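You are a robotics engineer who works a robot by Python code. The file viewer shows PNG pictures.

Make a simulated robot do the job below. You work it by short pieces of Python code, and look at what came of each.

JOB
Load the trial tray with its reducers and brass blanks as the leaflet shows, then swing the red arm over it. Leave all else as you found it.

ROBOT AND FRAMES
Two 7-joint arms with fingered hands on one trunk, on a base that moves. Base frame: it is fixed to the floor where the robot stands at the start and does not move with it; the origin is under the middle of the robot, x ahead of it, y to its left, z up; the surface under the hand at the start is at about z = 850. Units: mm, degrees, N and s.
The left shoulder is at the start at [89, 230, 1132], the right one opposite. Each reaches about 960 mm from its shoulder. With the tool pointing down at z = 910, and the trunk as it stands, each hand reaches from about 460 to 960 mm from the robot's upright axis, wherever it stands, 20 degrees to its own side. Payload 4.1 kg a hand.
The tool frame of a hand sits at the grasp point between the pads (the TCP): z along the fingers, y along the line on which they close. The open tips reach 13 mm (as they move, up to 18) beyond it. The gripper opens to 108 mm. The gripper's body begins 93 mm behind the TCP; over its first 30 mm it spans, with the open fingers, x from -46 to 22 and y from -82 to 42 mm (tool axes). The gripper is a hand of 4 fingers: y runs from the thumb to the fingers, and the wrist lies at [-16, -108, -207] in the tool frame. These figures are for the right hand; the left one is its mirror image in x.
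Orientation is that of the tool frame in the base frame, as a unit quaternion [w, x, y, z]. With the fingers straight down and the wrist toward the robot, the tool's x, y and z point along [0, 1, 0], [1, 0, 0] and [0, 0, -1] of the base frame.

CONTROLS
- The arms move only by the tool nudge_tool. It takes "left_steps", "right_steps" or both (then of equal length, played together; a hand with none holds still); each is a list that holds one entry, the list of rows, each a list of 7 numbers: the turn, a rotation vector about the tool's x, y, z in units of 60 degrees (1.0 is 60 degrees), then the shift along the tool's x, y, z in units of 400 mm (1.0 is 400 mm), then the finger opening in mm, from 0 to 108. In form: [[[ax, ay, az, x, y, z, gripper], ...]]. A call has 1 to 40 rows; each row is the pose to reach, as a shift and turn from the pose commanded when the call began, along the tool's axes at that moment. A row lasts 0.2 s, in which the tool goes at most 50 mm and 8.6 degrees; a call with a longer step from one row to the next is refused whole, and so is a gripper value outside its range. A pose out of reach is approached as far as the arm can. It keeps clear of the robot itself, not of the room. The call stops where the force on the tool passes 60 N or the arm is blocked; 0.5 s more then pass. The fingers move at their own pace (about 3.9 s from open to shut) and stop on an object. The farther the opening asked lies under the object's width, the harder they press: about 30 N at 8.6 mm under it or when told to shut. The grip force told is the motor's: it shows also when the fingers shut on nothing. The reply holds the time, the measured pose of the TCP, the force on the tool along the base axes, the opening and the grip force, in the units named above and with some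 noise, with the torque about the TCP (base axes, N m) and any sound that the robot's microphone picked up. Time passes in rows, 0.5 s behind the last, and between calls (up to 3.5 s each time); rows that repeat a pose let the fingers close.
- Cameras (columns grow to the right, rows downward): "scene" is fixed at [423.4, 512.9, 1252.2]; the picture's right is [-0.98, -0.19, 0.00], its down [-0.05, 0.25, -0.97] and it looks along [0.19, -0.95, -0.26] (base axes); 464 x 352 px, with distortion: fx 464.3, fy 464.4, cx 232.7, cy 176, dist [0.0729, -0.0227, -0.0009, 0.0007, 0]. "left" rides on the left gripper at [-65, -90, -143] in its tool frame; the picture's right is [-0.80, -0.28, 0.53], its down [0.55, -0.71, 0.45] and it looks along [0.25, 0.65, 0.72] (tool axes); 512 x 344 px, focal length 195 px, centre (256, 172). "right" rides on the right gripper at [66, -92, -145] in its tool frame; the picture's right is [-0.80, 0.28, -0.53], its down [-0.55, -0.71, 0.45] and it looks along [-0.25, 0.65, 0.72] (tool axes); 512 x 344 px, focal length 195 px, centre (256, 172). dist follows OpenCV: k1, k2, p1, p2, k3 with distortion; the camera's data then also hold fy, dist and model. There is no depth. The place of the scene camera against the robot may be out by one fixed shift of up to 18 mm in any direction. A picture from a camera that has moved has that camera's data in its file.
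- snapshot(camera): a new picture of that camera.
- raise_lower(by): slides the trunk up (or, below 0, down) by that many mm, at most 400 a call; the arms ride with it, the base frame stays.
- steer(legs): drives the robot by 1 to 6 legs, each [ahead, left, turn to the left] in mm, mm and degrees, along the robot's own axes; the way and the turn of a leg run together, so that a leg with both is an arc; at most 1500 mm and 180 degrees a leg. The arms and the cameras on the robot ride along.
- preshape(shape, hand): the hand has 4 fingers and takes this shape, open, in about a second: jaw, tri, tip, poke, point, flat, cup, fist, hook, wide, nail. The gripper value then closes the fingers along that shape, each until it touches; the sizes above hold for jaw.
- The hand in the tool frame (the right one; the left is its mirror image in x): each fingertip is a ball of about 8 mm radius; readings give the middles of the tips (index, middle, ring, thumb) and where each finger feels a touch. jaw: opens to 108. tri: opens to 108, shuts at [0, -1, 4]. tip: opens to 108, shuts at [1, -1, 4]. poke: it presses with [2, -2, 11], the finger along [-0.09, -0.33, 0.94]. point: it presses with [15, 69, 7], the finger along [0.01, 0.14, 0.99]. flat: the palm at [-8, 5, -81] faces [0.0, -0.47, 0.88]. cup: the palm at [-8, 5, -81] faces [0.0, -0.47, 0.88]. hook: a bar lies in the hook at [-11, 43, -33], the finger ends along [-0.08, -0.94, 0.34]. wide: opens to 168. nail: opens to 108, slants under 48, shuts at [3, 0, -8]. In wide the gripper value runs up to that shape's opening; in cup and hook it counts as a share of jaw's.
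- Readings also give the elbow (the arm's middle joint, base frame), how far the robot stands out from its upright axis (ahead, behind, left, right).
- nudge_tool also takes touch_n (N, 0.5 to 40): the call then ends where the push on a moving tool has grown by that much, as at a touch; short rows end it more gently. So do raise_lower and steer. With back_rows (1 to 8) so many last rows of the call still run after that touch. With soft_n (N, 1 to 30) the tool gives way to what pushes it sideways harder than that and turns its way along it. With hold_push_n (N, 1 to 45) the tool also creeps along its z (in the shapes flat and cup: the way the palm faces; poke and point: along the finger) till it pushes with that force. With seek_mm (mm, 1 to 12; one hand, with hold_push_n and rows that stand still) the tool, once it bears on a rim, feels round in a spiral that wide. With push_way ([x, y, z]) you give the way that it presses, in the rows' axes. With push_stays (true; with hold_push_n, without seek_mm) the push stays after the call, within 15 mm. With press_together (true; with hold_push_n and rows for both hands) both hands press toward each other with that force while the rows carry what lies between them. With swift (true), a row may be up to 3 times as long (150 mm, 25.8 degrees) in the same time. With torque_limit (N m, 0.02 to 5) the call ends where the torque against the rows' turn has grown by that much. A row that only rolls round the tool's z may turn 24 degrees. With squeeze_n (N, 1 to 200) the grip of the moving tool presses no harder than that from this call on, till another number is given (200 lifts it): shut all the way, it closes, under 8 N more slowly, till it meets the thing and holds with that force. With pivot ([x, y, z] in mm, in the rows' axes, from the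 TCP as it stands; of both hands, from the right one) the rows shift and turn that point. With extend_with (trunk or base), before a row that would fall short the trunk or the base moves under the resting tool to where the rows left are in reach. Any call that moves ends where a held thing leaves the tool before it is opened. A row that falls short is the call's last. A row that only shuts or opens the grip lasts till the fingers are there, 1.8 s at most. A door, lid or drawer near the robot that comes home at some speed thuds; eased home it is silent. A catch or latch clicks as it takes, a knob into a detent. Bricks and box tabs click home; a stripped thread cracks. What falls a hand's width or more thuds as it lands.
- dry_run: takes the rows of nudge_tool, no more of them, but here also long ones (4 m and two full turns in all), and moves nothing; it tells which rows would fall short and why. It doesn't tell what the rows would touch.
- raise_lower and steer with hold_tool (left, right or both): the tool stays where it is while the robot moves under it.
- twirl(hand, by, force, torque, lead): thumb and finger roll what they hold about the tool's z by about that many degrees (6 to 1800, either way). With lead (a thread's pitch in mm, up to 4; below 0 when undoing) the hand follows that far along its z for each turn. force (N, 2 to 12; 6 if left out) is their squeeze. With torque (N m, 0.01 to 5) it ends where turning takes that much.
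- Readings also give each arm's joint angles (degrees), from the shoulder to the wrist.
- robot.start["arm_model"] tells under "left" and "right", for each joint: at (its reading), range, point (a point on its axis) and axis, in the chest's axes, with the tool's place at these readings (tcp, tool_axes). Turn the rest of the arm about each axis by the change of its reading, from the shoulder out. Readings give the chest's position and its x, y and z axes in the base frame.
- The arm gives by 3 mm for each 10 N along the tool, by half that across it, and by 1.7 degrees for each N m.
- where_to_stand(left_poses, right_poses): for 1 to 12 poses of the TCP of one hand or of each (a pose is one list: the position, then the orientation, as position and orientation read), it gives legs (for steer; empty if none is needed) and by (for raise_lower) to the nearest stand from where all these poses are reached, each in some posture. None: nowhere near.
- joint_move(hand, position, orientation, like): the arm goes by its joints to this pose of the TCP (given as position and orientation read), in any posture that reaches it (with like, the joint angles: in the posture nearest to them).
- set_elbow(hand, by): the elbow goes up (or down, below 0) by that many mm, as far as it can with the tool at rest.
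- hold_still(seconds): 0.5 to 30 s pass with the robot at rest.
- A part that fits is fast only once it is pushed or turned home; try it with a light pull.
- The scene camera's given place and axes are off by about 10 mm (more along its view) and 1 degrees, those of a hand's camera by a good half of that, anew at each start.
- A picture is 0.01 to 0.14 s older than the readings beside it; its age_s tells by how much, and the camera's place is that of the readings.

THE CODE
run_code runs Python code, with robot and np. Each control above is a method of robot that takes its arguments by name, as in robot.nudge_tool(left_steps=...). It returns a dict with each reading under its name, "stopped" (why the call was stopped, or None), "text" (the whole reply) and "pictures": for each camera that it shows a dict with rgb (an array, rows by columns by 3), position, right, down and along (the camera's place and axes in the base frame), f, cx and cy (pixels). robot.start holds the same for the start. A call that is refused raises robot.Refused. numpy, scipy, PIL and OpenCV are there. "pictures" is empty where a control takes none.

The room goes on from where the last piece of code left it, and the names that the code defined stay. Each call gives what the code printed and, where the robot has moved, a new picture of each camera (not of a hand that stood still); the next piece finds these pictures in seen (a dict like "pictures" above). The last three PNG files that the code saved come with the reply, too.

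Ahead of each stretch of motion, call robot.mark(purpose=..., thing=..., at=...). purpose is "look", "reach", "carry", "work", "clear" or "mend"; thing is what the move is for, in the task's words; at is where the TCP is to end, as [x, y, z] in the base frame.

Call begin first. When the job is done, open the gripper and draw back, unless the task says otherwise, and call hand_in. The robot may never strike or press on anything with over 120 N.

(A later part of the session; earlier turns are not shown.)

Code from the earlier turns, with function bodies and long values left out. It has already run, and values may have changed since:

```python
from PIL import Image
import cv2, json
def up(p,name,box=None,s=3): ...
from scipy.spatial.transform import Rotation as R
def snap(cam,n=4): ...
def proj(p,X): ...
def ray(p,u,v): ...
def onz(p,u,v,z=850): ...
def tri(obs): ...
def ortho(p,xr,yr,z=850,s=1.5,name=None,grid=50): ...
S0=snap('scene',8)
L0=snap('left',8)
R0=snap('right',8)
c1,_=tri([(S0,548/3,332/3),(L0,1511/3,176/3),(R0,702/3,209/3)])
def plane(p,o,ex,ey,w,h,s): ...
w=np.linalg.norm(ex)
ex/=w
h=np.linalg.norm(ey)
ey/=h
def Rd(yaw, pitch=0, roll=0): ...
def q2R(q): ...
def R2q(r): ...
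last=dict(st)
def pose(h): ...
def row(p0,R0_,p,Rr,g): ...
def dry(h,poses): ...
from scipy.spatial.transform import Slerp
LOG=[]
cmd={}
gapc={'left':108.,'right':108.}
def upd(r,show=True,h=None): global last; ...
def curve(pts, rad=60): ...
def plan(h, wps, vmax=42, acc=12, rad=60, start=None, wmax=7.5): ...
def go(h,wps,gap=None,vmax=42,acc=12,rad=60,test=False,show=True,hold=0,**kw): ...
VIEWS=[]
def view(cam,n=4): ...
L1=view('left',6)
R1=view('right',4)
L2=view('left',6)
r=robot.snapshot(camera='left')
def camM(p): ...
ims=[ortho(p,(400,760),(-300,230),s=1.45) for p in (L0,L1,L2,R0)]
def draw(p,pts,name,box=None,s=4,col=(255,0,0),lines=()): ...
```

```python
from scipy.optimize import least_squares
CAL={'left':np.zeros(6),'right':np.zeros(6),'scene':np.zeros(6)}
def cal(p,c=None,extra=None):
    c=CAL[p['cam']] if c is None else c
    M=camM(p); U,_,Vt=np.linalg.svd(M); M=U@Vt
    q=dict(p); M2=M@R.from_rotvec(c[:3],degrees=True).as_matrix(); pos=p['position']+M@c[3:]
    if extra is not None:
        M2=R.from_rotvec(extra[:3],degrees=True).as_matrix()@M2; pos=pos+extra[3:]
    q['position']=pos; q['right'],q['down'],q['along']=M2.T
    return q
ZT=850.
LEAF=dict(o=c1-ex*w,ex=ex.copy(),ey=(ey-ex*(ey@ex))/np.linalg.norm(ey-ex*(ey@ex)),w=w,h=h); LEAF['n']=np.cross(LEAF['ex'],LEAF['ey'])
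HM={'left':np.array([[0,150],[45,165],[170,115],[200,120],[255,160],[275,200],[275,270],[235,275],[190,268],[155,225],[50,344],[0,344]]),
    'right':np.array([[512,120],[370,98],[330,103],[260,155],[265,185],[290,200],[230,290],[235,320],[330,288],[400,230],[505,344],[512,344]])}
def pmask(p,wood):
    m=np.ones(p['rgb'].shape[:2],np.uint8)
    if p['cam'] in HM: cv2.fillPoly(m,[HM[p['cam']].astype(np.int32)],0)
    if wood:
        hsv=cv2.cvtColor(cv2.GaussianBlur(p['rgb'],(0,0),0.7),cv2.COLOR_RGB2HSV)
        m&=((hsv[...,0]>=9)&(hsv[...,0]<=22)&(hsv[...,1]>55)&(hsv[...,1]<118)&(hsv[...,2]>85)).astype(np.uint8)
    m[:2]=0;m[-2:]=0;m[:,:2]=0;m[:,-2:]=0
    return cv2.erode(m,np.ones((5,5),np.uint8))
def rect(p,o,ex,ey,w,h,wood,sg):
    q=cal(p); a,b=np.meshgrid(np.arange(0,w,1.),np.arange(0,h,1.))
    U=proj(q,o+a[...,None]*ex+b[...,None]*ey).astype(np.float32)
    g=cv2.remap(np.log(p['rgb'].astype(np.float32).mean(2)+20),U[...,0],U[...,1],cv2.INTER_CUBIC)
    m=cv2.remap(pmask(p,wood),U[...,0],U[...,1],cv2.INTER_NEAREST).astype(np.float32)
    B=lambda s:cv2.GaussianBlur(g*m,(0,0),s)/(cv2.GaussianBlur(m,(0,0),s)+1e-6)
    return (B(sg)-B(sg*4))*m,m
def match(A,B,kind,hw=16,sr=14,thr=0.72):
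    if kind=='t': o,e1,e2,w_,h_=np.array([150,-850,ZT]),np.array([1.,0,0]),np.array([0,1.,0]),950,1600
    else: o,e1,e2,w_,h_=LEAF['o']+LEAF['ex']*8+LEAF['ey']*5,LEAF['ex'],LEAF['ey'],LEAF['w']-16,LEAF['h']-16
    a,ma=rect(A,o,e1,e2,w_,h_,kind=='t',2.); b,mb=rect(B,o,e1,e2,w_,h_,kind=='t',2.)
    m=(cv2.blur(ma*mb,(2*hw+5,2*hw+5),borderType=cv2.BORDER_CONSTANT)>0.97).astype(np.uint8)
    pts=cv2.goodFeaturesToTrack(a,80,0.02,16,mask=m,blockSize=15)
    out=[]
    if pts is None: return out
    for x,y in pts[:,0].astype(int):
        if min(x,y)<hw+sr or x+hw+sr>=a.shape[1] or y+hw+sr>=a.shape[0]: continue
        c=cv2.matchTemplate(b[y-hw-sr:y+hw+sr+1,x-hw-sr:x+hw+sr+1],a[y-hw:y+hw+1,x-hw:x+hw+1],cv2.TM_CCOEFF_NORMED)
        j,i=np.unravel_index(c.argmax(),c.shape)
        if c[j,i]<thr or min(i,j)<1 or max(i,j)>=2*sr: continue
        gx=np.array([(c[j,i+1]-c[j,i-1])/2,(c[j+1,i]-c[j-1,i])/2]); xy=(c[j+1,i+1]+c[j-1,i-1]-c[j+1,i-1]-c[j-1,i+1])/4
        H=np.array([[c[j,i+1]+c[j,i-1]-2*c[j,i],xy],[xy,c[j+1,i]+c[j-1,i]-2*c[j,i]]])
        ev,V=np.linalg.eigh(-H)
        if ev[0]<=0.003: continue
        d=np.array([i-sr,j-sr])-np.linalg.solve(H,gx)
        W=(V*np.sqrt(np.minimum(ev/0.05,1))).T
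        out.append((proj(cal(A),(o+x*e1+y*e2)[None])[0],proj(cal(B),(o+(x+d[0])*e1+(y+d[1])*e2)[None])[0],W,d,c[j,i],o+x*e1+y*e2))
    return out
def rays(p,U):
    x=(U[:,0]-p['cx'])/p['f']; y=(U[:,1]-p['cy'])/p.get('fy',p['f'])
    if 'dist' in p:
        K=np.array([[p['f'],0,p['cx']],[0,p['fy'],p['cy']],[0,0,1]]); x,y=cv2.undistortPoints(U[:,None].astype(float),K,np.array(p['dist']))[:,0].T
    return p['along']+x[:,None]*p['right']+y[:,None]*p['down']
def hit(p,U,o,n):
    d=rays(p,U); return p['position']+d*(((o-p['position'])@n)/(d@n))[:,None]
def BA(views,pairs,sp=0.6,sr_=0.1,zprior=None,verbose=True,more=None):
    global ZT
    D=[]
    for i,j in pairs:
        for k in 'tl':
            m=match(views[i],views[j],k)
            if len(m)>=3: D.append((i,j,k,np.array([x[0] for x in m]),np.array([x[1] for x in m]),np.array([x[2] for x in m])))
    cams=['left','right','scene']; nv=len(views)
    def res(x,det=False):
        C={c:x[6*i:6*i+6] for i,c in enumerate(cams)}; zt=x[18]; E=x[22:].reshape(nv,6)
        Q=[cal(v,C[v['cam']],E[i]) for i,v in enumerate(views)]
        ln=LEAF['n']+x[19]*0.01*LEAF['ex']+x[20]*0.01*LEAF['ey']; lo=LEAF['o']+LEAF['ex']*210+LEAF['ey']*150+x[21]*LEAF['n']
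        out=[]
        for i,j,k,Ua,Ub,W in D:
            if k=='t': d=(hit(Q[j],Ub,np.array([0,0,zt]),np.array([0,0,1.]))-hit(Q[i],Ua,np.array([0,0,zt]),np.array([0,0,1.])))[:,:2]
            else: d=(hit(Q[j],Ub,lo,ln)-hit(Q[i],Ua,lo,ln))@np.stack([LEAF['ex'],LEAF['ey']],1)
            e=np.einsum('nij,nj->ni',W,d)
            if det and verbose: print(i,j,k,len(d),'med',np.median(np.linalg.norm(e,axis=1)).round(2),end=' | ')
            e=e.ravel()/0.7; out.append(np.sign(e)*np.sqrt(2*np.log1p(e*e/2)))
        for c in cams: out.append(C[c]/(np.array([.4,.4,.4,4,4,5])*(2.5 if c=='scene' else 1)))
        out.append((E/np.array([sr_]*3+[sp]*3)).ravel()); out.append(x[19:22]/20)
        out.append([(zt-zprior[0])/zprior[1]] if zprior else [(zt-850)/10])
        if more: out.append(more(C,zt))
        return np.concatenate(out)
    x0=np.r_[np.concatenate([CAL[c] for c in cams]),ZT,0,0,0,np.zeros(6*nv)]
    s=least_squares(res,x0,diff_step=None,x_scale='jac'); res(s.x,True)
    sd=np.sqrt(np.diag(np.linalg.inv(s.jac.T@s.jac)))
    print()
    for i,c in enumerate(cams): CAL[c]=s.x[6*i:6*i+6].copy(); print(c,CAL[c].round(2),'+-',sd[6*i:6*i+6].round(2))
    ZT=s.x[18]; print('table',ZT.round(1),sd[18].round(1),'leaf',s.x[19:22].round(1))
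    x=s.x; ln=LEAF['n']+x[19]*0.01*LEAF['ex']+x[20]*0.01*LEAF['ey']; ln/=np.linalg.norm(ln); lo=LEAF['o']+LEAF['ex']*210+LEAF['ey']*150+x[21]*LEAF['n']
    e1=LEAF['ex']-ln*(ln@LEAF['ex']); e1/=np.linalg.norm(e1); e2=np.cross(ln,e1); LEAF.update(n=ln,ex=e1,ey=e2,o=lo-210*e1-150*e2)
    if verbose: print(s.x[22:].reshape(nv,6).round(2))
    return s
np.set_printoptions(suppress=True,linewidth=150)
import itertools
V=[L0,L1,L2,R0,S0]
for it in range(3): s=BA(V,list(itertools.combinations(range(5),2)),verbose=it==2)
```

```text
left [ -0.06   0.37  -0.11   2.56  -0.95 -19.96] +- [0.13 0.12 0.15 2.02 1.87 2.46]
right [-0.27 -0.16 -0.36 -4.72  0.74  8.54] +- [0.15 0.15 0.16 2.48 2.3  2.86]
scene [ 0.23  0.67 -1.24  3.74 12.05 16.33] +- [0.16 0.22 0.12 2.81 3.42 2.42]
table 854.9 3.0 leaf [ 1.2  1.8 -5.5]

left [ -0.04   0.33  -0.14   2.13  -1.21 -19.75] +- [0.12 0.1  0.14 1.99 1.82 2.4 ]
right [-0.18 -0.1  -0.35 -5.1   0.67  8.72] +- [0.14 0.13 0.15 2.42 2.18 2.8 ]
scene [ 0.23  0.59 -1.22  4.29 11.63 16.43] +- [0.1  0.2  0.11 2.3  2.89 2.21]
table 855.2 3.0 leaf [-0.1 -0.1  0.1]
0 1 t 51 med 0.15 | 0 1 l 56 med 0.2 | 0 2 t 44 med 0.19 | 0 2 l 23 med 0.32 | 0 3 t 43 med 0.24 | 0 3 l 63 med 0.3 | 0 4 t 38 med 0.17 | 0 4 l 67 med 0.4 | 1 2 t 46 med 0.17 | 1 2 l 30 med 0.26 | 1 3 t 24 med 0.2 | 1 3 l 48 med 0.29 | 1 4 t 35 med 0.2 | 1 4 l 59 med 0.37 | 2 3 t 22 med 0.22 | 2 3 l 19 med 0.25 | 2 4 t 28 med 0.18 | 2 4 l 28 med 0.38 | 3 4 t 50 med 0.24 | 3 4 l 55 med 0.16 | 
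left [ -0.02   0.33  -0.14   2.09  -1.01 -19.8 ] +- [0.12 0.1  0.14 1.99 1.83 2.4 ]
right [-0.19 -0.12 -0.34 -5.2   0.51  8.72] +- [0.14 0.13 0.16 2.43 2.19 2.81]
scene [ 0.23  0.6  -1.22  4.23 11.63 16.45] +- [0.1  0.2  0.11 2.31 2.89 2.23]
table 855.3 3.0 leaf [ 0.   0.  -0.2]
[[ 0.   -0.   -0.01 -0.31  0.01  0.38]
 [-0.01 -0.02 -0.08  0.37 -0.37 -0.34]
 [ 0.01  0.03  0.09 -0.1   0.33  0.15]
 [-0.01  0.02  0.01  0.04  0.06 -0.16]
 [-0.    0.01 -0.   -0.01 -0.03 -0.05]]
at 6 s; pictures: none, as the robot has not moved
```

```python
CAL={c:np.zeros(10) for c in CAL}
def cal(p,c=None,extra=None):
    c=CAL[p['cam']] if c is None else c
    M=camM(p); U,_,Vt=np.linalg.svd(M); M=U@Vt
    q=dict(p); M2=M@R.from_rotvec(c[:3],degrees=True).as_matrix(); pos=p['position']+M@c[3:6]
    if extra is not None:
        M2=R.from_rotvec(extra[:3],degrees=True).as_matrix()@M2; pos=pos+extra[3:]
    q['position']=pos; q['right'],q['down'],q['along']=M2.T
    q['fy']=p.get('fy',p['f'])*(1+c[6]/100); q['f']=p['f']*(1+c[6]/100); q['cx']=p['cx']-0.5+c[8]; q['cy']=p['cy']-0.5+c[9]
    q['dist']=np.array(p.get('dist',np.zeros(5)),float)+np.array([c[7]/100,0,0,0,0])
    return q
def BA(views,pairs,sp=0.6,sr_=0.1,zprior=None,verbose=True,more=None,intr=(2,1,2,2)):
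    global ZT,DD
    D=[]
    for i,j in pairs:
        for k in 'tl':
            m=match(views[i],views[j],k)
            if len(m)>=5: D.append((i,j,k,np.array([x[0] for x in m]),np.array([x[1] for x in m]),np.array([x[2] for x in m])))
    DD=D
    cams=['left','right','scene']; nv=len(views)
    def res(x,det=False):
        C={c:x[10*i:10*i+10] for i,c in enumerate(cams)}; zt=x[30]; E=x[34:].reshape(nv,6)
        Q=[cal(v,C[v['cam']],E[i]) for i,v in enumerate(views)]
        ln=LEAF['n']+x[31]*0.01*LEAF['ex']+x[32]*0.01*LEAF['ey']; lo=LEAF['o']+LEAF['ex']*210+LEAF['ey']*150+x[33]*LEAF['n']
        out=[]
        for i,j,k,Ua,Ub,W in D:
            if k=='t': d=(hit(Q[j],Ub,np.array([0,0,zt]),np.array([0,0,1.]))-hit(Q[i],Ua,np.array([0,0,zt]),np.array([0,0,1.])))[:,:2]
            else: d=(hit(Q[j],Ub,lo,ln)-hit(Q[i],Ua,lo,ln))@np.stack([LEAF['ex'],LEAF['ey']],1)
            e=np.einsum('nij,nj->ni',W,d)
            if det and verbose: print(i,j,k,len(d),'med',np.median(np.linalg.norm(e,axis=1)).round(2),end=' | ')
            e=e.ravel()/0.5; out.append(np.sign(e)*np.sqrt(2*np.log1p(e*e/2)))
        for c in cams: out.append(C[c]/np.r_[np.array([.4,.4,.4,4,4,5])*(2.5 if c=='scene' else 1),intr])
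        out.append((E/np.array([sr_]*3+[sp]*3)).ravel()); out.append(x[31:34]/20)
        out.append([(zt-zprior[0])/zprior[1]] if zprior else [(zt-850)/10])
        if more: out.append(more(C,zt))
        return np.concatenate(out)
    x0=np.r_[np.concatenate([CAL[c] for c in cams]),ZT,0,0,0,np.zeros(6*nv)]
    s=least_squares(res,x0,x_scale='jac',max_nfev=25); res(s.x,True)
    sd=np.sqrt(np.diag(np.linalg.inv(s.jac.T@s.jac)))
    print('cost',s.cost)
    for i,c in enumerate(cams): CAL[c]=s.x[10*i:10*i+10].copy(); print(c,CAL[c].round(2),'+-',sd[10*i:10*i+10].round(2))
    ZT=s.x[30]; print('table',ZT.round(1),sd[30].round(1),'leaf',s.x[31:34].round(1))
    x=s.x; ln=LEAF['n']+x[31]*0.01*LEAF['ex']+x[32]*0.01*LEAF['ey']; ln/=np.linalg.norm(ln); lo=LEAF['o']+LEAF['ex']*210+LEAF['ey']*150+x[33]*LEAF['n']
    e1=LEAF['ex']-ln*(ln@LEAF['ex']); e1/=np.linalg.norm(e1); e2=np.cross(ln,e1); LEAF.update(n=ln,ex=e1,ey=e2,o=lo-210*e1-150*e2)
    if verbose: print(s.x[34:].reshape(nv,6).round(2))
    return s
PP=list(itertools.combinations(range(5),2))
s=BA(V,PP,verbose=False); s=BA(V,PP)
a=draw(cal(L2),L2['tcp']+L2['R'].apply(np.array(last['left_fingertips'])),None,(180,130,330,300),5)
s=BA(V,PP,sp=3,sr_=0.4,intr=(.1,.1,.3,.3))
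b=draw(cal(L2),L2['tcp']+L2['R'].apply(np.array(last['left_fingertips'])),None,(180,130,330,300),5)
Image.fromarray(np.hstack([a,b])).save('a.png')
print([ (l['chest position'],l['chest axes'],l['robot x, y, heading']) for l in LOG])
```

```text
cost 181.81329453100574
left [  0.02   0.39  -0.12   2.51  -0.99 -17.73  -0.25   0.04   0.38   0.24] +- [0.12 0.13 0.15 2.05 1.89 2.63 0.32 0.1  0.38 0.28]
right [-0.15 -0.33 -0.34 -4.27 -0.65  7.66  0.7   0.19  0.38 -0.38] +- [0.18 0.21 0.16 2.77 2.52 3.16 0.52 0.19 0.9  0.62]
scene [ 0.35  0.57 -1.21  4.13 12.73 15.75  0.23  0.16  0.27 -0.57] +- [0.23 0.25 0.12 2.38 2.98 4.44 0.45 0.82 1.22 1.63]
table 854.3 3.1 leaf [0.1 0.1 0.9]
code8:26: RuntimeWarning: overflow encountered in cast
  U=proj(q,o+a[...,None]*ex+b[...,None]*ey).astype(np.float32)
0 1 t 47 med 0.15 | 0 1 l 55 med 0.22 | 0 2 t 44 med 0.16 | 0 2 l 22 med 0.3 | 0 3 t 44 med 0.24 | 0 3 l 61 med 0.3 | 0 4 t 38 med 0.18 | 0 4 l 65 med 0.42 | 1 2 t 47 med 0.17 | 1 2 l 29 med 0.19 | 1 3 t 24 med 0.18 | 1 3 l 48 med 0.27 | 1 4 t 34 med 0.14 | 1 4 l 58 med 0.37 | 2 3 t 22 med 0.17 | 2 3 l 19 med 0.21 | 2 4 t 28 med 0.14 | 2 4 l 28 med 0.37 | 3 4 t 52 med 0.26 | 3 4 l 56 med 0.17 | cost 201.2375886213782
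left [  0.02   0.32  -0.15   2.05  -1.31 -17.92  -0.29   0.01   0.18   0.18] +- [0.12 0.11 0.14 2.   1.84 2.51 0.24 0.07 0.27 0.2 ]
right [-0.12 -0.31 -0.37 -4.56 -0.5   8.66  0.55  0.13  0.27 -0.08] +- [0.16 0.17 0.16 2.61 2.38 2.97 0.39 0.15 0.7  0.49]
scene [ 0.45  0.65 -1.22  4.15 12.47 12.82  0.56  0.33  1.25 -1.35] +- [0.19 0.23 0.12 2.27 2.92 3.75 0.34 0.67 1.02 1.27]
table 854.7 3.1 leaf [-0.1 -0.  -0. ]
[[ 0.   -0.02 -0.02 -0.48  0.04  0.45]
 [-0.02 -0.02 -0.09  0.52 -0.32 -0.5 ]
 [ 0.02  0.05  0.11 -0.09  0.24  0.22]
 [-0.    0.02  0.02  0.06  0.06 -0.14]
 [-0.01  0.01 -0.   -0.01 -0.02 -0.05]]
0 1 t 47 med 0.15 | 0 1 l 57 med 0.22 | 0 2 t 42 med 0.17 | 0 2 l 24 med 0.3 | 0 3 t 42 med 0.26 | 0 3 l 64 med 0.32 | 0 4 t 36 med 0.17 | 0 4 l 67 med 0.43 | 1 2 t 46 med 0.15 | 1 2 l 30 med 0.21 | 1 3 t 25 med 0.19 | 1 3 l 48 med 0.25 | 1 4 t 34 med 0.15 | 1 4 l 59 med 0.37 | 2 3 t 22 med 0.18 | 2 3 l 21 med 0.23 | 2 4 t 28 med 0.13 | 2 4 l 31 med 0.41 | 3 4 t 49 med 0.24 | 3 4 l 55 med 0.17 | cost 203.15468465485688
left [  0.08   0.26  -0.05   0.47  -1.99 -14.59  -0.05   0.02  -0.     0.03] +- [0.23 0.22 0.25 2.96 2.92 3.35 0.09 0.05 0.19 0.15]
right [-0.13 -0.07 -0.16 -5.49 -2.78  9.24  0.02  0.02  0.03 -0.06] +- [0.29 0.29 0.3  3.37 3.28 3.74 0.1  0.07 0.25 0.21]
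scene [ 0.28  0.54 -1.    0.54 11.85 19.49  0.03 -0.    0.05 -0.  ] +- [0.37 0.44 0.38 4.95 4.25 6.   0.09 0.1  0.28 0.29]
table 855.9 4.2 leaf [ 0.2 -0.1  0.4]
[[-0.08 -0.01 -0.06 -2.02 -0.68  1.24]
 [-0.1   0.01 -0.14  0.22 -1.59  0.77]
 [-0.02  0.09  0.07 -0.71  0.57  2.12]
 [-0.09  0.18  0.08  2.39  2.5  -3.33]
 [-0.08  0.16 -0.04  0.11 -0.8  -1.32]]
[([2.8, -2.1, 1100.2], [[1.0, 0.0, -0.0032], [0.0, 1.0, 0.0026], [0.0032, -0.0026, 1.0]], [-2.4, -1.3, 0.1]), ([3.0, -2.9, 1100.3], [[1.0, 0.0, -0.0029], [0.0, 1.0, 0.0018], [0.0029, -0.0018, 1.0]], [-2.4, -1.3, 0.1]), ([3.1, -2.6, 1100.3], [[1.0, 0.0, -0.003], [0.0, 1.0, 0.0015], [0.003, -0.0015, 1.0]], [-2.4, -1.3, 0.1])]
at 6 s; pictures: a.png
```

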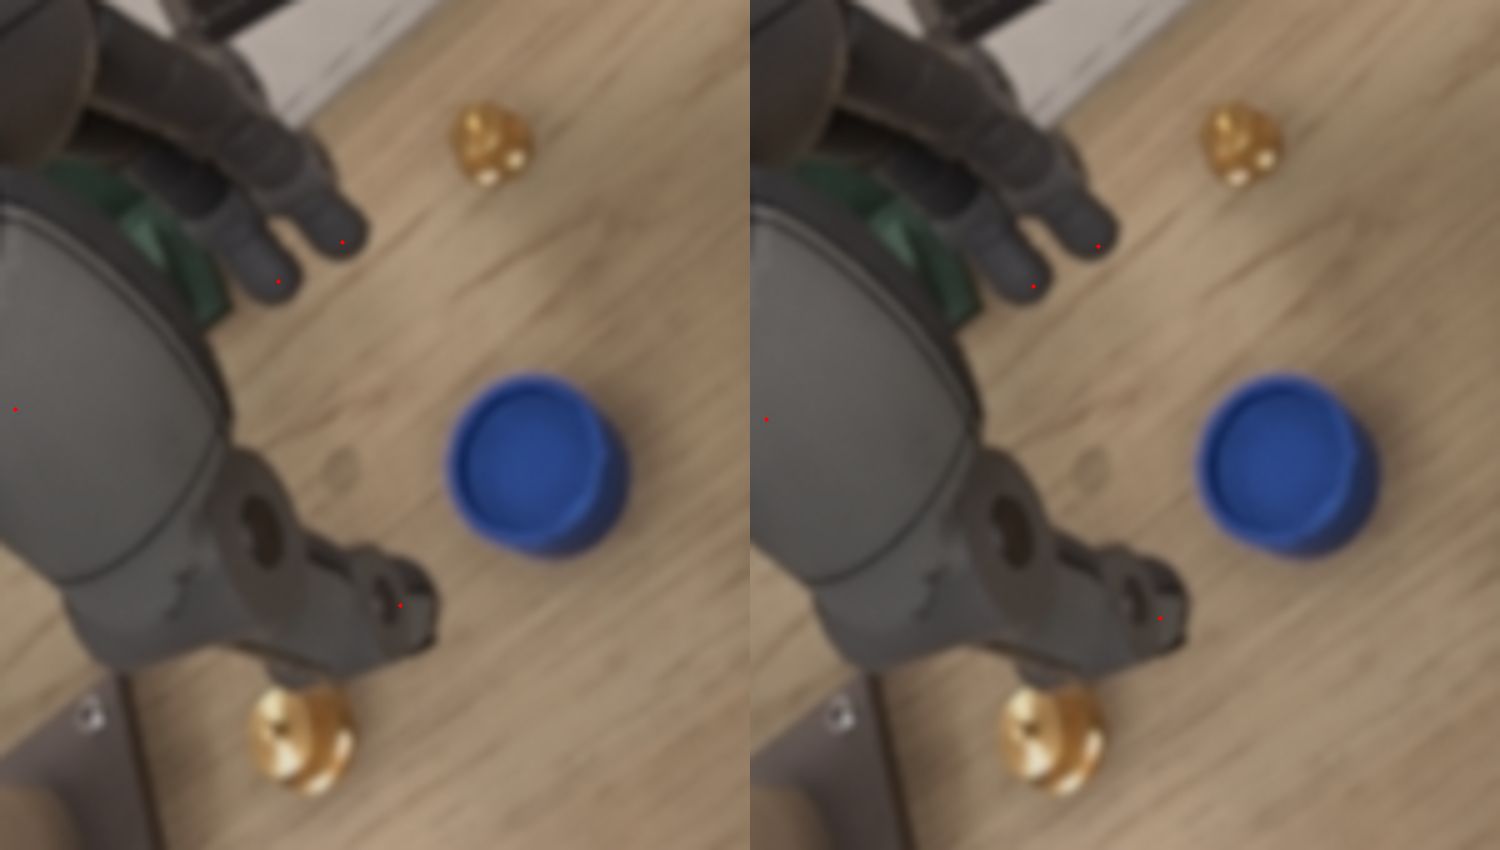

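```python
import warnings; warnings.filterwarnings('ignore')
print([robot.snapshot(camera='left')['pictures']['left']['position'] for i in range(3)], seen['left']['position'] if 'left' in seen else None)
def orth(M): U,_,Vt=np.linalg.svd(M); return U@Vt
MOUNT={'left':(np.array([-64.8,-90.1,-142.7]),orth(np.array([[-0.7975,-0.283,0.533],[0.549,-0.7067,0.4463],[0.2503,0.6484,0.719]]).T)),
       'right':(np.array([66,-92,-145.]),orth(np.array([[-0.7975,0.283,-0.533],[-0.549,-0.7067,0.4463],[-0.2503,0.6484,0.719]]).T))}
def toolof(p):
    t,M=MOUNT[p['cam']]; Rm=R.from_matrix(orth(camM(p))@M.T); return p['position']-Rm.apply(t),Rm
for p in (L0,L1,L2,R0): t,rr=toolof(p); print(t.round(1),p['tcp'],(rr*p['R'].inv()).as_rotvec(degrees=True).round(2))
tips2=np.array([[-8.6,39.6,4.2],[9.8,40.5,3.9],[4.0,-40.6,2.9]]); tipsU=np.array([[341,232],[272,278],[405,597]])/5+[180-.4,130-.4]
def more(C,zt):
    t,rr=toolof(L2); return ((proj(cal(L2,C['left']),t+rr.apply(tips2))-tipsU)/np.array([[1.2],[1.2],[2.5]])).ravel()
import inspect
s=BA(V,PP,sp=.7,sr_=0.1,intr=(.05,.05,.2,.2),more=more)
def circ(c,r,z,n=48): a=np.linspace(0,2*np.pi,n+1); return np.stack([c[0]+r*np.cos(a),c[1]+r*np.sin(a),np.full(n+1,z)],1)
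from scipy.spatial import ConvexHull
def colorf(rgb,col):
    f=rgb.astype(np.float32)
    return f[...,2]-f[...,0] if col=='blue' else (f[...,0]+f[...,1])*0.42-f[...,2]*1.2
def contour(p,X,col,rpx=30,S=6):
    q=cal(p); u=proj(q,np.array([X],float))[0]; x0,y0=int(max(u[0]-rpx,0)),int(max(u[1]-rpx,0))
    f=colorf(p['rgb'][y0:y0+2*rpx,x0:x0+2*rpx],col); F=cv2.resize(f,None,fx=S,fy=S,interpolation=cv2.INTER_CUBIC)
    bg=np.median(F); fg=np.median(F[F>(bg+F.max())/2]); 
    cs,_=cv2.findContours((F>bg+(fg-bg)*0.45).astype(np.uint8),cv2.RETR_EXTERNAL,cv2.CHAIN_APPROX_NONE)
    c=max(cs,key=cv2.contourArea)[::4,0]; return (c+0.5)/S-0.5+[x0,y0]
def fitcyl(ps,X,col,r0=19,h0=20,fix=False):
    Cs=[contour(p,X,col) for p in ps]; Q=[cal(p) for p in ps]
    def res(x):
        o=[]
        for q,c in zip(Q,Cs):
            U=proj(q,np.vstack([circ(x,x[2],ZT),circ(x,x[2],ZT+x[3])])); E=ConvexHull(U).equations
            o.append((c@E[:,:2].T+E[:,2]).max(1))
        if fix: o.append([(x[2]-r0)*5,(x[3]-h0)*5])
        return np.concatenate(o)
    s=least_squares(res,[X[0],X[1],r0,h0],loss='soft_l1',f_scale=0.4); return s.x.round(2),np.median(np.abs(s.fun)).round(2)
for ps in ([L2],[L1],[L1,L2]): x,e=fitcyl(ps,(560,35,865),'blue'); print(x,e)
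x,e=fitcyl([L2],(560,35,865),'blue')
t,rr=toolof(L2)
draw(cal(L2),t+rr.apply(tips2),'a.png',(210,130,390,300),6,lines=[circ(x,x[2],ZT),circ(x,x[2],ZT+x[3])]);
ortho(cal(R0),(270,560),(-540,-160),z=ZT+22,s=3.5,name='b.png');
up(S0,'c.png',(220,200,400,352),7)
```

```text
[array([ 452. ,   25.9, 1070.3]), array([ 452. ,   25.9, 1070.3]), array([ 452. ,   25.9, 1070.3])] [ 452.    25.9 1070.3]
[ 654.8 -119.9 1215.1] [ 653.5 -120.3 1216. ] [ 0.01 -0.03 -0.05]
[ 524.6   20.  1109.9] [ 525.2   19.9 1110. ] [-0.02  0.02  0.04]
[562.5  36.  927.5] [563.8  38.  928. ] [-0.06 -0.14 -0.24]
[ 381.9 -558.  1215.6] [ 380.9 -558.4 1215.6] [ 0.08 -0.15  0.13]
0 1 t 46 med 0.15 | 0 1 l 55 med 0.2 | 0 2 t 42 med 0.17 | 0 2 l 22 med 0.33 | 0 3 t 41 med 0.27 | 0 3 l 64 med 0.3 | 0 4 t 38 med 0.21 | 0 4 l 66 med 0.43 | 1 2 t 45 med 0.15 | 1 2 l 29 med 0.21 | 1 3 t 23 med 0.2 | 1 3 l 47 med 0.26 | 1 4 t 34 med 0.16 | 1 4 l 58 med 0.35 | 2 3 t 22 med 0.23 | 2 3 l 20 med 0.24 | 2 4 t 30 med 0.17 | 2 4 l 29 med 0.39 | 3 4 t 48 med 0.29 | 3 4 l 58 med 0.15 | cost 212.5563826221163
left [  0.03   0.31  -0.14   4.04  -0.78 -17.49  -0.02   0.01  -0.01   0.04] +- [0.12 0.11 0.14 0.87 0.96 2.03 0.05 0.04 0.15 0.13]
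right [-0.22 -0.2  -0.39 -6.67  0.28 12.1   0.    0.01  0.03 -0.03] +- [0.14 0.14 0.16 2.06 1.61 2.37 0.05 0.04 0.18 0.16]
scene [ 0.33  0.51 -1.19  5.04 14.98 19.39  0.01 -0.    0.04  0.  ] +- [0.1  0.2  0.11 2.3  1.84 1.95 0.05 0.05 0.19 0.2 ]
table 852.5 1.8 leaf [-0.2  0.   0.4]
[[ 0.02 -0.   -0.   -0.68  0.07  0.56]
 [-0.01 -0.02 -0.08  0.33 -0.3  -0.32]
 [ 0.    0.02  0.1   0.27  0.18  0.12]
 [-0.01  0.02  0.02  0.09  0.1  -0.28]
 [-0.01  0.01 -0.   -0.02 -0.04 -0.09]]
[555.98  28.01  20.62  14.44] 0.17
[555.96  30.3   21.04   9.08] 0.09
[554.95  28.29  19.96  17.09] 0.3
at 6 s; pictures: a.png, b.png, c.png
```

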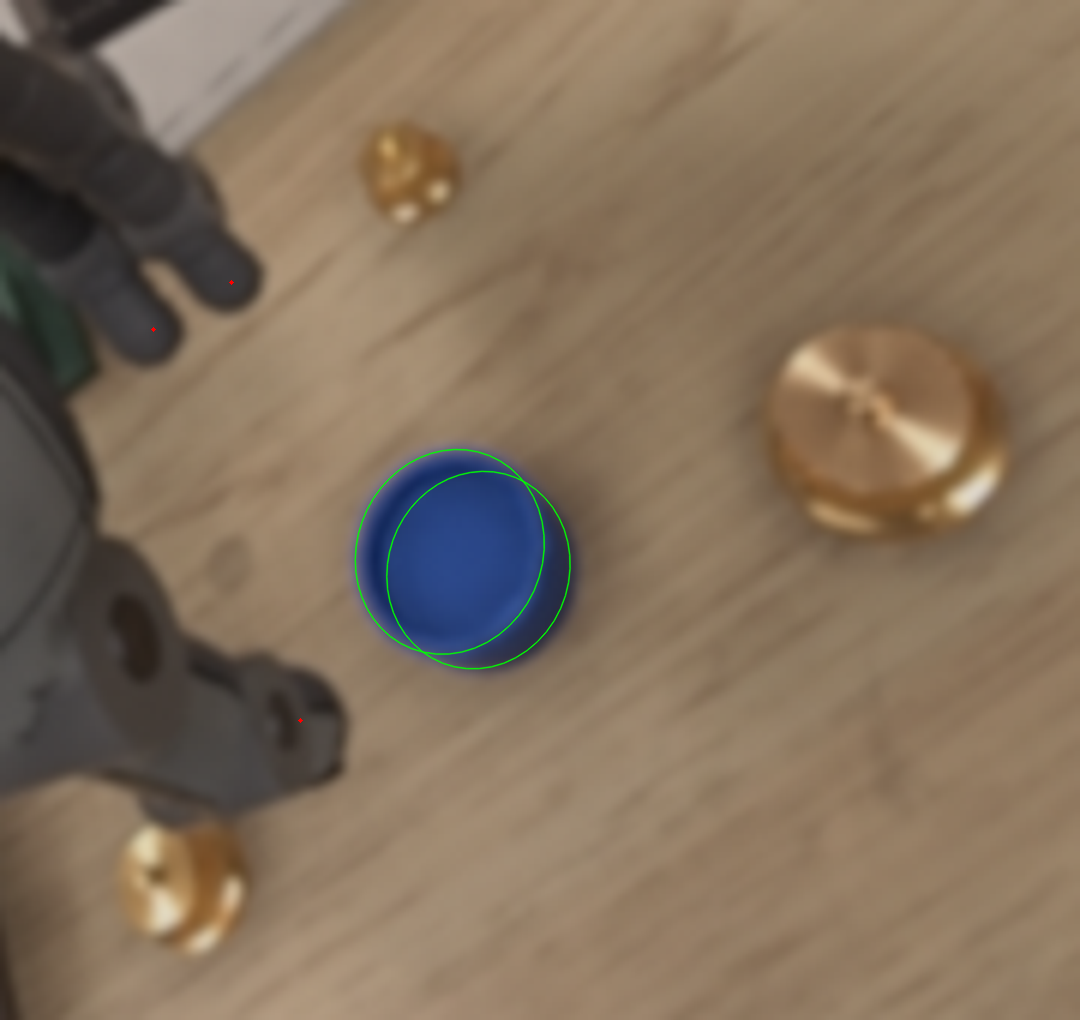

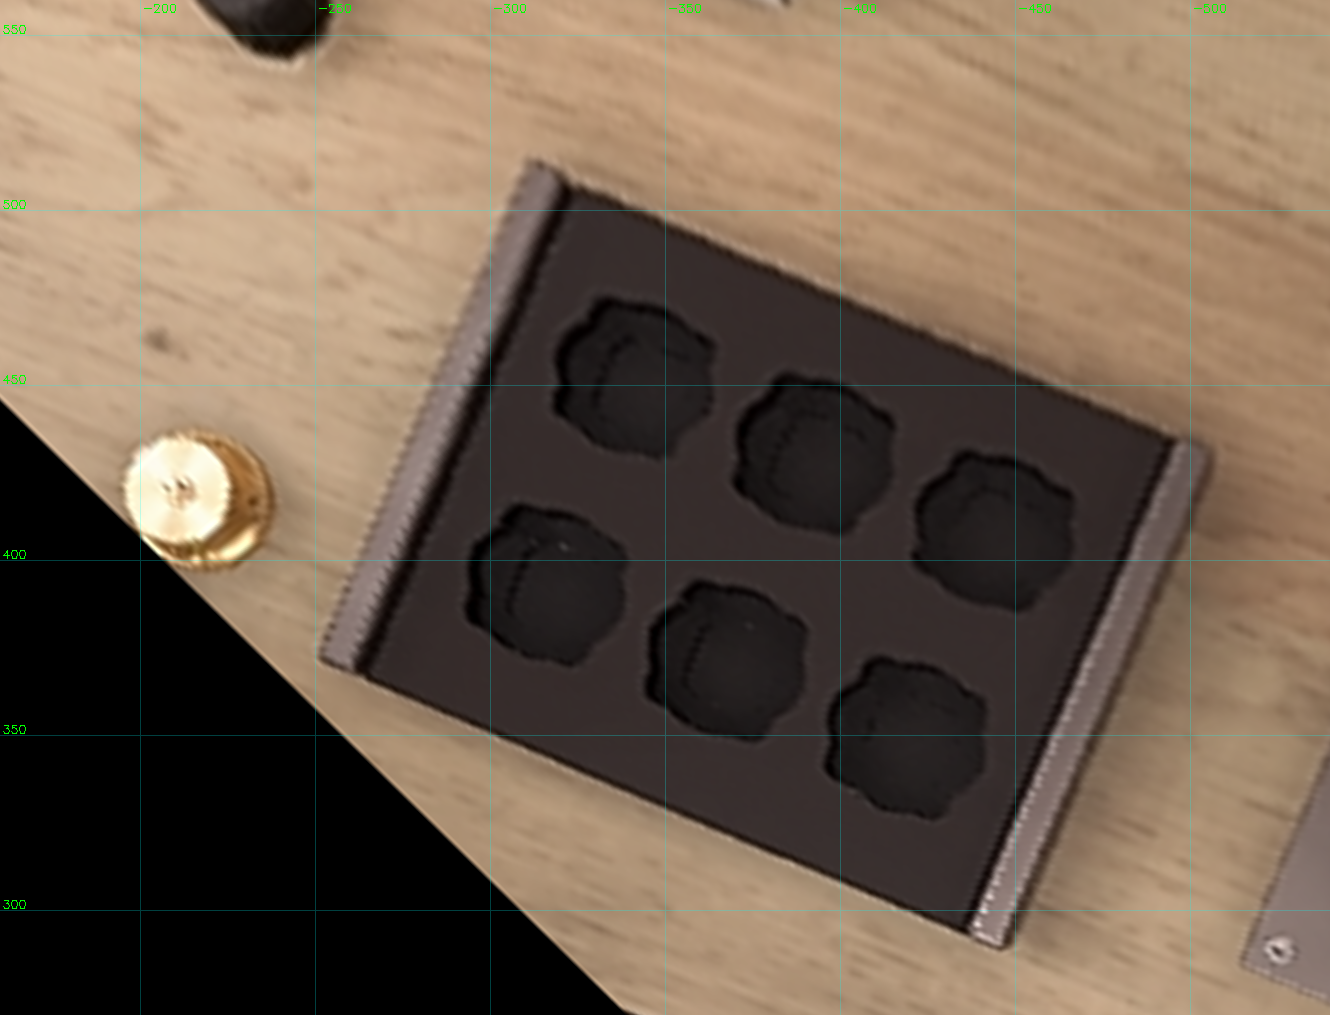

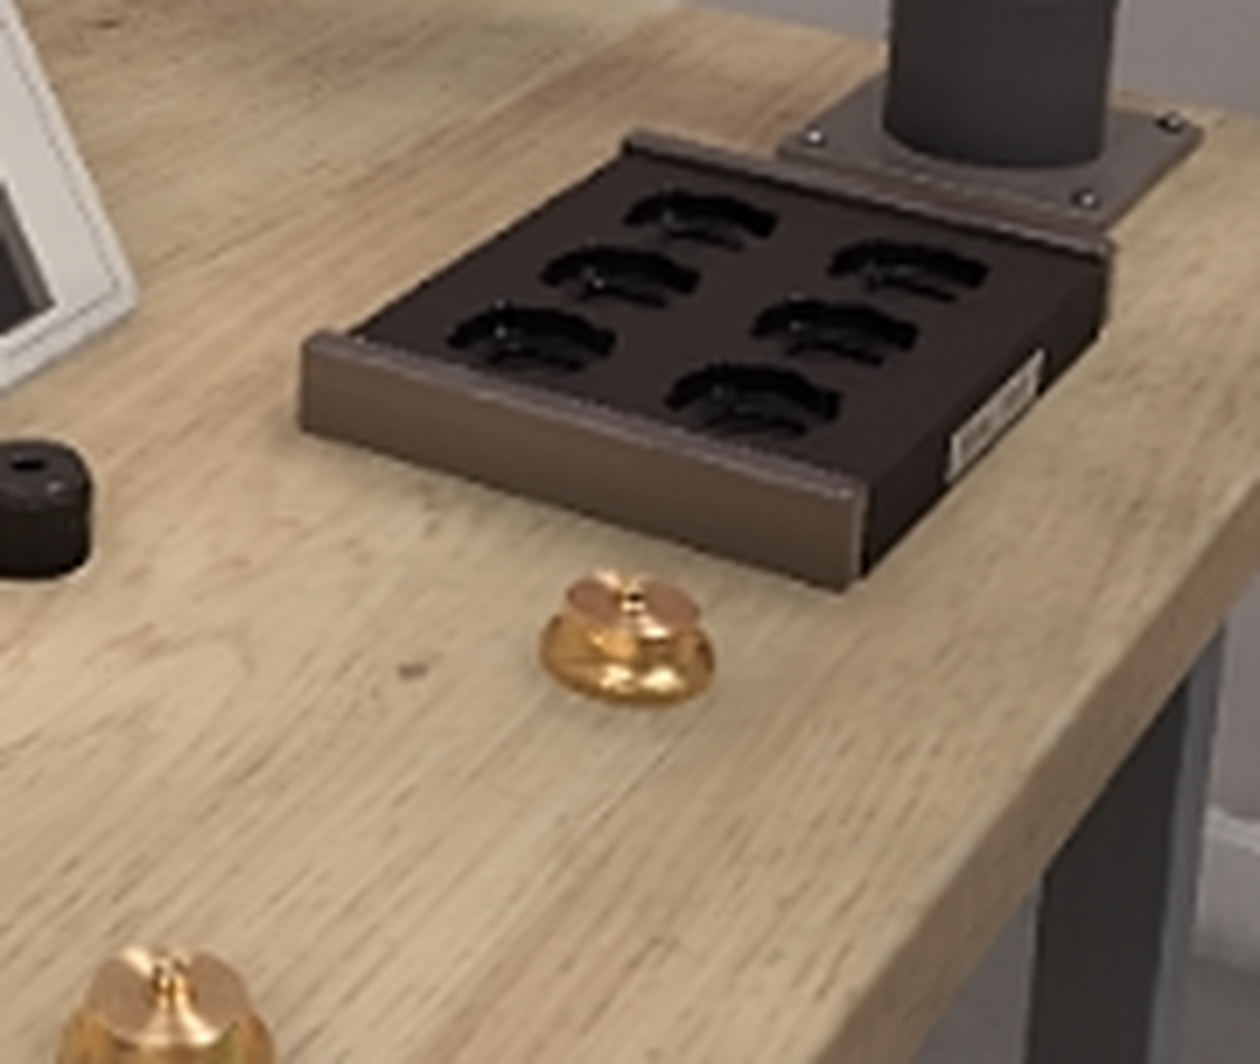

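```python
R2_=view('right',1)
for p in (R0,R1,R2_): print(toolof(p)[0].round(1))
print([l['right_position'] for l in LOG])
t,rr=toolof(L2); last['left_position']=t; last['left_orientation']=R2q(Rd(-30))
robot.mark(purpose='reach',thing='near blue reducer',at=[555,28,868])
r=go('left',[((555,27.8,895),Rd(-30)),((555,27.8,872),Rd(-30))],gap=56,vmax=14,acc=5)
L3=view('left',6); print(toolof(L3)[0],toolof(r['pictures']['left'])[0])
t,rr=toolof(L3)
x=(555.5,28,20.3,17)
draw(cal(L3),t+rr.apply(np.array(last['left_fingertips'])),'a.png',(180,130,360,300),6,lines=[circ(x,x[2],ZT),circ(x,x[2],ZT+x[3])]);
```

```text
[ 381.9 -558.  1215.6]
[ 382.  -557.6 1215.2]
[ 381.9 -557.4 1215.4]
[[380.8, -557.9, 1215.4], [380.9, -558.0, 1215.3], [380.8, -557.9, 1215.5]]
time_s: 7.7
left_position: [553.7, 29.5, 870.2]
left_orientation: [0.001, 0.866, 0.5, -0.001]
left_contact_force: [0.0, 0.0, -0.4]
left_moment: [-0.02, 0.0, -0.02]
left_finger_gap: 56.2
left_grip_force: 0.0
left_shape: tri
left_fingertips: [[-9.6, 34.8, 4.2], [9.9, 35.7, 3.9], [27.1, -8.0, -60.3], [2.7, -35.7, 2.7]]
left_joint angles: [82.8, 51.0, -76.1, 113.1, -119.1, 61.6, -122.0]
left_elbow: [426.4, 423.4, 1140.8]
left joints allow a turn about the tool's z of: [30.0, -320.0]
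robot x, y, heading: [-2.4, -1.3, 0.1]
Traceback (most recent call last):
  File "code11", line 8, in <module>
    L3=view('left',6); print(toolof(L3)[0],toolof(r['pictures']['left'])[0])
                                                  ~~~~~~~~~~~~~^^^^^^^^
KeyError: 'left'
at 8 s; pictures: scene, left
```

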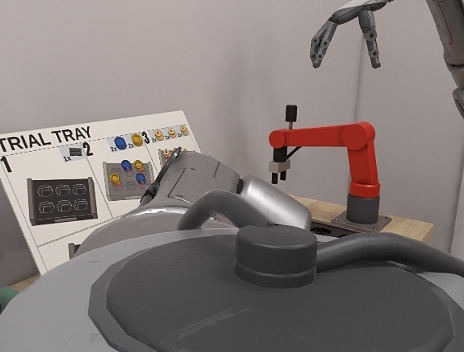

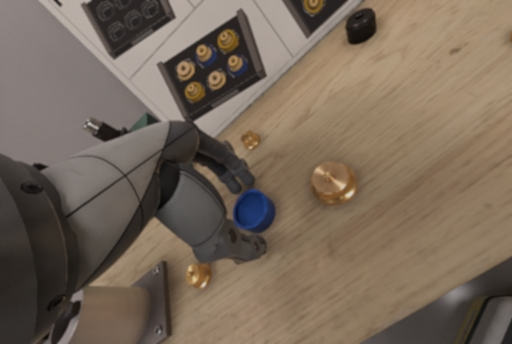

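```python
t,rr=toolof(L3); print(t,(rr*Rd(-30).inv()).as_rotvec(degrees=True))
x=(555.5,28,20.3,17)
draw(cal(L3),t+rr.apply(np.array(last['left_fingertips'])),'a.png',(180,130,360,300),6,lines=[circ(x,x[2],ZT),circ(x,x[2],ZT+x[3])]);
V=[L0,L1,L2,R0,S0,L3]; PP=list(itertools.combinations(range(6),2))
s=BA(V,PP,sp=.7,sr_=0.1,intr=(.05,.05,.2,.2),more=more)
print(fitcyl([L2],(560,35,865),'blue'),fitcyl([L3],(555,28,865),'blue'),fitcyl([L2,L3],(555,28,865),'blue'))
```

```text
[552.88127494  28.71004696 870.35925152] [-0.30395393  0.09545887  0.0515608 ]
0 1 t 47 med 0.14 | 0 1 l 54 med 0.21 | 0 2 t 43 med 0.17 | 0 2 l 22 med 0.31 | 0 3 t 44 med 0.25 | 0 3 l 62 med 0.3 | 0 4 t 37 med 0.16 | 0 4 l 66 med 0.42 | 0 5 t 32 med 0.17 | 0 5 l 15 med 0.32 | 1 2 t 46 med 0.16 | 1 2 l 30 med 0.23 | 1 3 t 25 med 0.22 | 1 3 l 48 med 0.26 | 1 4 t 36 med 0.15 | 1 4 l 59 med 0.37 | 1 5 t 37 med 0.21 | 1 5 l 17 med 0.25 | 2 3 t 21 med 0.18 | 2 3 l 20 med 0.22 | 2 4 t 26 med 0.13 | 2 4 l 29 med 0.39 | 2 5 t 32 med 0.12 | 2 5 l 17 med 0.08 | 3 4 t 47 med 0.22 | 3 4 l 56 med 0.15 | 3 5 t 22 med 0.2 | 3 5 l 14 med 0.15 | 4 5 t 27 med 0.1 | 4 5 l 18 med 0.31 | cost 241.9787095102018
left [  0.03   0.3   -0.13   3.86  -0.63 -16.49  -0.02   0.01   0.     0.02] +- [0.11 0.1  0.14 0.85 0.94 1.86 0.05 0.03 0.14 0.12]
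right [-0.2  -0.21 -0.41 -7.32 -0.12 12.86  0.    0.01  0.05 -0.02] +- [0.14 0.13 0.15 1.97 1.47 2.3  0.05 0.04 0.17 0.16]
scene [ 0.32  0.47 -1.19  5.02 15.5  19.49  0.01 -0.    0.04  0.01] +- [0.1  0.2  0.11 2.15 1.74 1.74 0.05 0.05 0.19 0.2 ]
table 852.2 1.7 leaf [-0.   0.   0.2]
[[ 0.   -0.    0.02 -0.86  0.2   0.54]
 [-0.03 -0.01 -0.06  0.23 -0.34 -0.19]
 [ 0.02  0.03  0.13 -0.11  0.32  0.42]
 [-0.01  0.02  0.02  0.1   0.12 -0.3 ]
 [-0.01  0.01 -0.   -0.02 -0.04 -0.09]
 [ 0.01 -0.04 -0.07  0.65 -0.25 -0.39]]
(array([556.57,  28.19,  20.58,  14.45]), np.float64(0.17)) (array([557.45,  29.02,  20.26,  13.63]), np.float64(0.66)) (array([556.99,  28.53,  20.45,  13.96]), np.float64(0.36))
at 8 s; pictures: a.png
```

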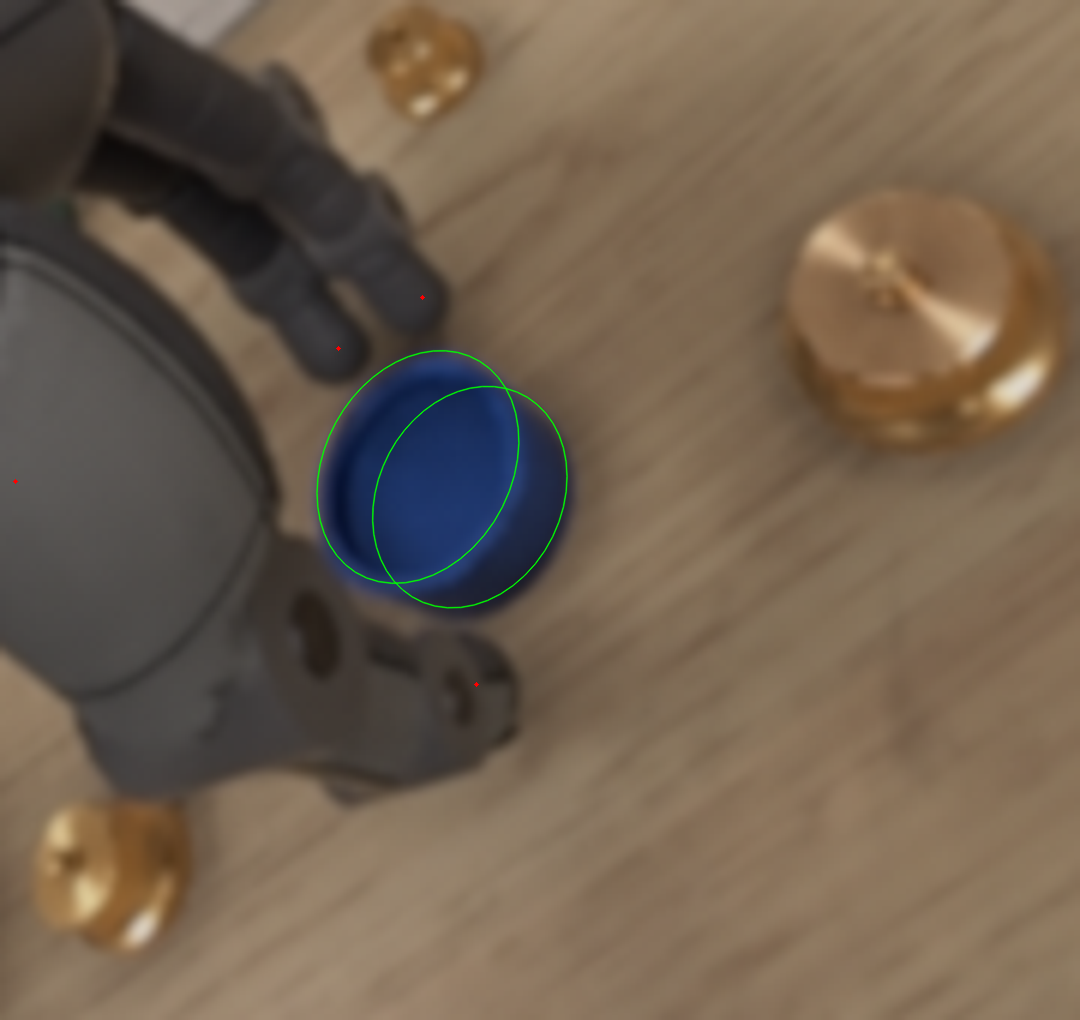

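```python
cmd['left']=(np.array([554.3,27.9,869.5]),Rd(-30)); cmd['right']=(np.array([380.9,-558,1215.4]),Rd(0))
def send(h,ps,gap=None,show=True,test=False,**kw):
    p0,r0=cmd[h]; g=gapc[h] if gap is None else gap
    gs=list(g) if np.ndim(g) else [g]*len(ps)
    rows=[row(p0,r0,p,r,float(x)) for (p,r),x in zip(ps,gs)]
    if test: print(len(rows),robot.dry_run(**{h+'_steps':[rows]})['text']); return
    r=robot.nudge_tool(**{h+'_steps':[rows]},**kw); gapc[h]=gs[-1]
    upd(r,show,h)
    cmd[h]=pose(h) if r['stopped'] else (np.array(ps[-1][0],float),ps[-1][1])
    if show: print('stopped',r['stopped'],'| err',(pose(h)[0]-cmd[h][0]).round(1),(pose(h)[1]*cmd[h][1].inv()).as_rotvec(degrees=True).round(2))
    return r
def go(h,wps,gap=None,vmax=42,acc=10,rad=60,hold=0,**kw):
    ps=plan(h,wps,vmax,acc,rad,start=cmd[h]); ps+=[ps[-1]]*hold
    return send(h,ps,gap,**kw)
ps=[((556.8,27.5,z),Rd(-30)) for z in np.arange(868.7,859,-0.8)]
ps+=[((556.8,27.5,ps[-1][0][2]+3.5),Rd(-30))]
r=send('left',ps,touch_n=2.5,back_rows=1)
```

```text
time_s: 11.3
left_position: [555.8, 27.4, 865.1]
left_orientation: [0.001, 0.866, 0.5, -0.001]
left_contact_force: [-0.7, 1.0, -0.7]
left_moment: [0.0, -0.01, 0.02]
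left_finger_gap: 56.3
left_grip_force: 0.0
left_shape: tri
left_fingertips: [[-9.6, 34.8, 4.2], [8.9, 37.0, 3.8], [27.1, -8.0, -60.3], [2.7, -35.7, 2.7]]
left_joint angles: [83.5, 51.0, -77.2, 112.8, -119.1, 60.7, -121.5]
left_elbow: [426.2, 421.7, 1142.4]
left joints allow a turn about the tool's z of: [30.0, -320.0]
a touch in row 13; it went on from row 14
robot x, y, heading: [-2.4, -1.3, 0.1]
stopped None | err [-1.  -0.1  2.5] [-0.16  0.04  0.  ]
at 11 s; pictures: scene, left
```

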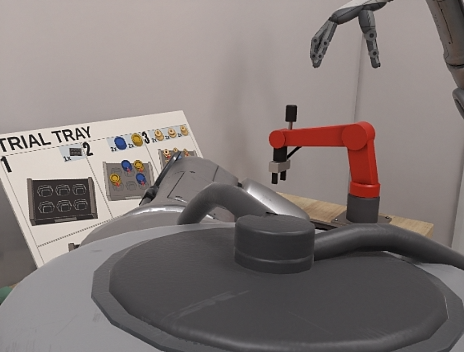

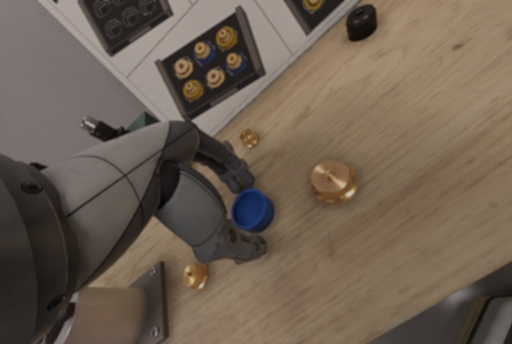

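```python
cmd['left']=(np.array([556.3,27.4,865.1]),Rd(-30))
robot.mark(purpose='reach',thing='near blue reducer',at=[556,27,865])
r=send('left',[cmd['left']]*2,gap=0,squeeze_n=10)
L4=view('left',4)
t,rr=toolof(L4)
draw(cal(L4),t+rr.apply(np.array(last['left_fingertips'])),'a.png',(180,130,360,300),6);
s=BA(V,PP,sp=.7,sr_=0.1,intr=(.05,.05,.2,.2),more=more,zprior=(850,0.3),verbose=False)
print(fitcyl([L2],(560,35,865),'blue'),fitcyl([L4],(555,28,865),'blue'))
def teststand(b,th,items,h='left'):
    Rz=R.from_euler('z',-th,degrees=True)
    for nm,P,y in items:
        Q=Rz.apply(np.array(P,float)-[b[0],b[1],0])
        print(b,th,nm,Q.round(),dry(h,[((500,100,1000),Rd(-20)),((Q[0],Q[1],1000),Rd(y-th)),(Q,Rd(y-th))]).split('\n')[0][:170])
items=[('yelB',(850,375,870),5),('blueB',(955,125,870),-10),('FR',(349,-419,890),-60),('BR',(408,-444,890),-60),('FL',(393,-316,890),-60),('bigA',(420,-210,870),-50),('bigB',(500,-30,870),-40),('b3',(575,112,870),-20)]
teststand((75,75),-30,items); teststand((50,60),-30,items);teststand((40,60),-22,items)
```

```text
time_s: 13.2
left_position: [555.8, 27.4, 865.1]
left_orientation: [0.001, 0.866, 0.5, -0.001]
left_contact_force: [0.1, -0.3, -0.9]
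left_mean force: [0.12, 0.08, 0.17]
left_moment: [0.01, -0.01, 0.02]
left_finger_gap: 35.9
left_grip_force: 9.8
left_shape: tri
left_fingertips: [[-10.5, 22.8, 3.9], [10.4, 23.0, 3.6], [26.8, -6.5, -67.3], [1.7, -26.5, 3.3]]
left_touch: [[-8.4, 17.7, 3.3], [7.1, 18.0, 3.2], -, [0.9, -21.3, 2.1]]
left_joint angles: [83.5, 51.0, -77.2, 112.8, -119.1, 60.8, -121.5]
left_elbow: [426.2, 421.7, 1142.4]
left joints allow a turn about the tool's z of: [30.0, -320.0]
robot x, y, heading: [-2.4, -1.3, 0.1]
stopped None | err [-0.5  0.   0. ] [-0.16  0.04  0.  ]
cost 246.91365857347986
left [  0.04   0.3   -0.15   4.27  -0.04 -14.57  -0.02   0.01  -0.     0.03] +- [0.11 0.1  0.14 0.78 0.83 1.18 0.05 0.03 0.14 0.12]
right [-0.19 -0.22 -0.42 -7.92  0.17 14.7   0.    0.01  0.05 -0.02] +- [0.14 0.13 0.15 1.9  1.45 1.87 0.05 0.04 0.17 0.16]
scene [ 0.33  0.46 -1.2   4.2  17.45 19.67  0.01 -0.    0.03 -0.  ] +- [0.1  0.2  0.11 2.07 0.94 1.74 0.05 0.05 0.19 0.2 ]
table 850.1 0.3 leaf [-0.   0.   1.8]
(array([557.58,  28.19,  20.6 ,  14.47]), np.float64(0.17)) (array([556.42,  26.06,  18.11,  18.88]), np.float64(0.63))
(75, 75) -30 yelB [521. 647. 870.] every row is in reach
(75, 75) -30 blueB [737. 483. 870.] every row is in reach
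(75, 75) -30 FR [ 484. -291.  890.] every row is in reach
(75, 75) -30 BR [ 548. -283.  890.] every row is in reach
(75, 75) -30 FL [ 471. -180.  890.] every row is in reach
(75, 75) -30 bigA [441. -74. 870.] every row is in reach
(75, 75) -30 bigB [421. 122. 870.] every row is in reach
(75, 75) -30 b3 [415. 282. 870.] left hand would fall short: row 3 (row 3: joint 4 at its end (1 is at the shoulder); short by 57.0 mm and 0.0 degrees; another posture of the arm reaches the last pose; w
(50, 60) -30 yelB [535. 673. 870.] every row is in reach
(50, 60) -30 blueB [751. 509. 870.] every row is in reach
(50, 60) -30 FR [ 498. -265.  890.] every row is in reach
(50, 60) -30 BR [ 562. -257.  890.] every row is in reach
(50, 60) -30 FL [ 485. -154.  890.] every row is in reach
(50, 60) -30 bigA [455. -49. 870.] every row is in reach
(50, 60) -30 bigB [435. 147. 870.] every row is in reach
(50, 60) -30 b3 [429. 308. 870.] every row is in reach
(40, 60) -22 yelB [633. 595. 870.] every row is in reach
(40, 60) -22 blueB [824. 403. 870.] every row is in reach
(40, 60) -22 FR [ 466. -328.  890.] every row is in reach
(40, 60) -22 BR [ 530. -329.  890.] every row is in reach
(40, 60) -22 FL [ 468. -216.  890.] every row is in reach
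(40, 60) -22 bigA [ 453. -108.  870.] every row is in reach
(40, 60) -22 bigB [460.  89. 870.] every row is in reach
(40, 60) -22 b3 [477. 249. 870.] every row is in reach
at 13 s; pictures: scene, left, a.png
```

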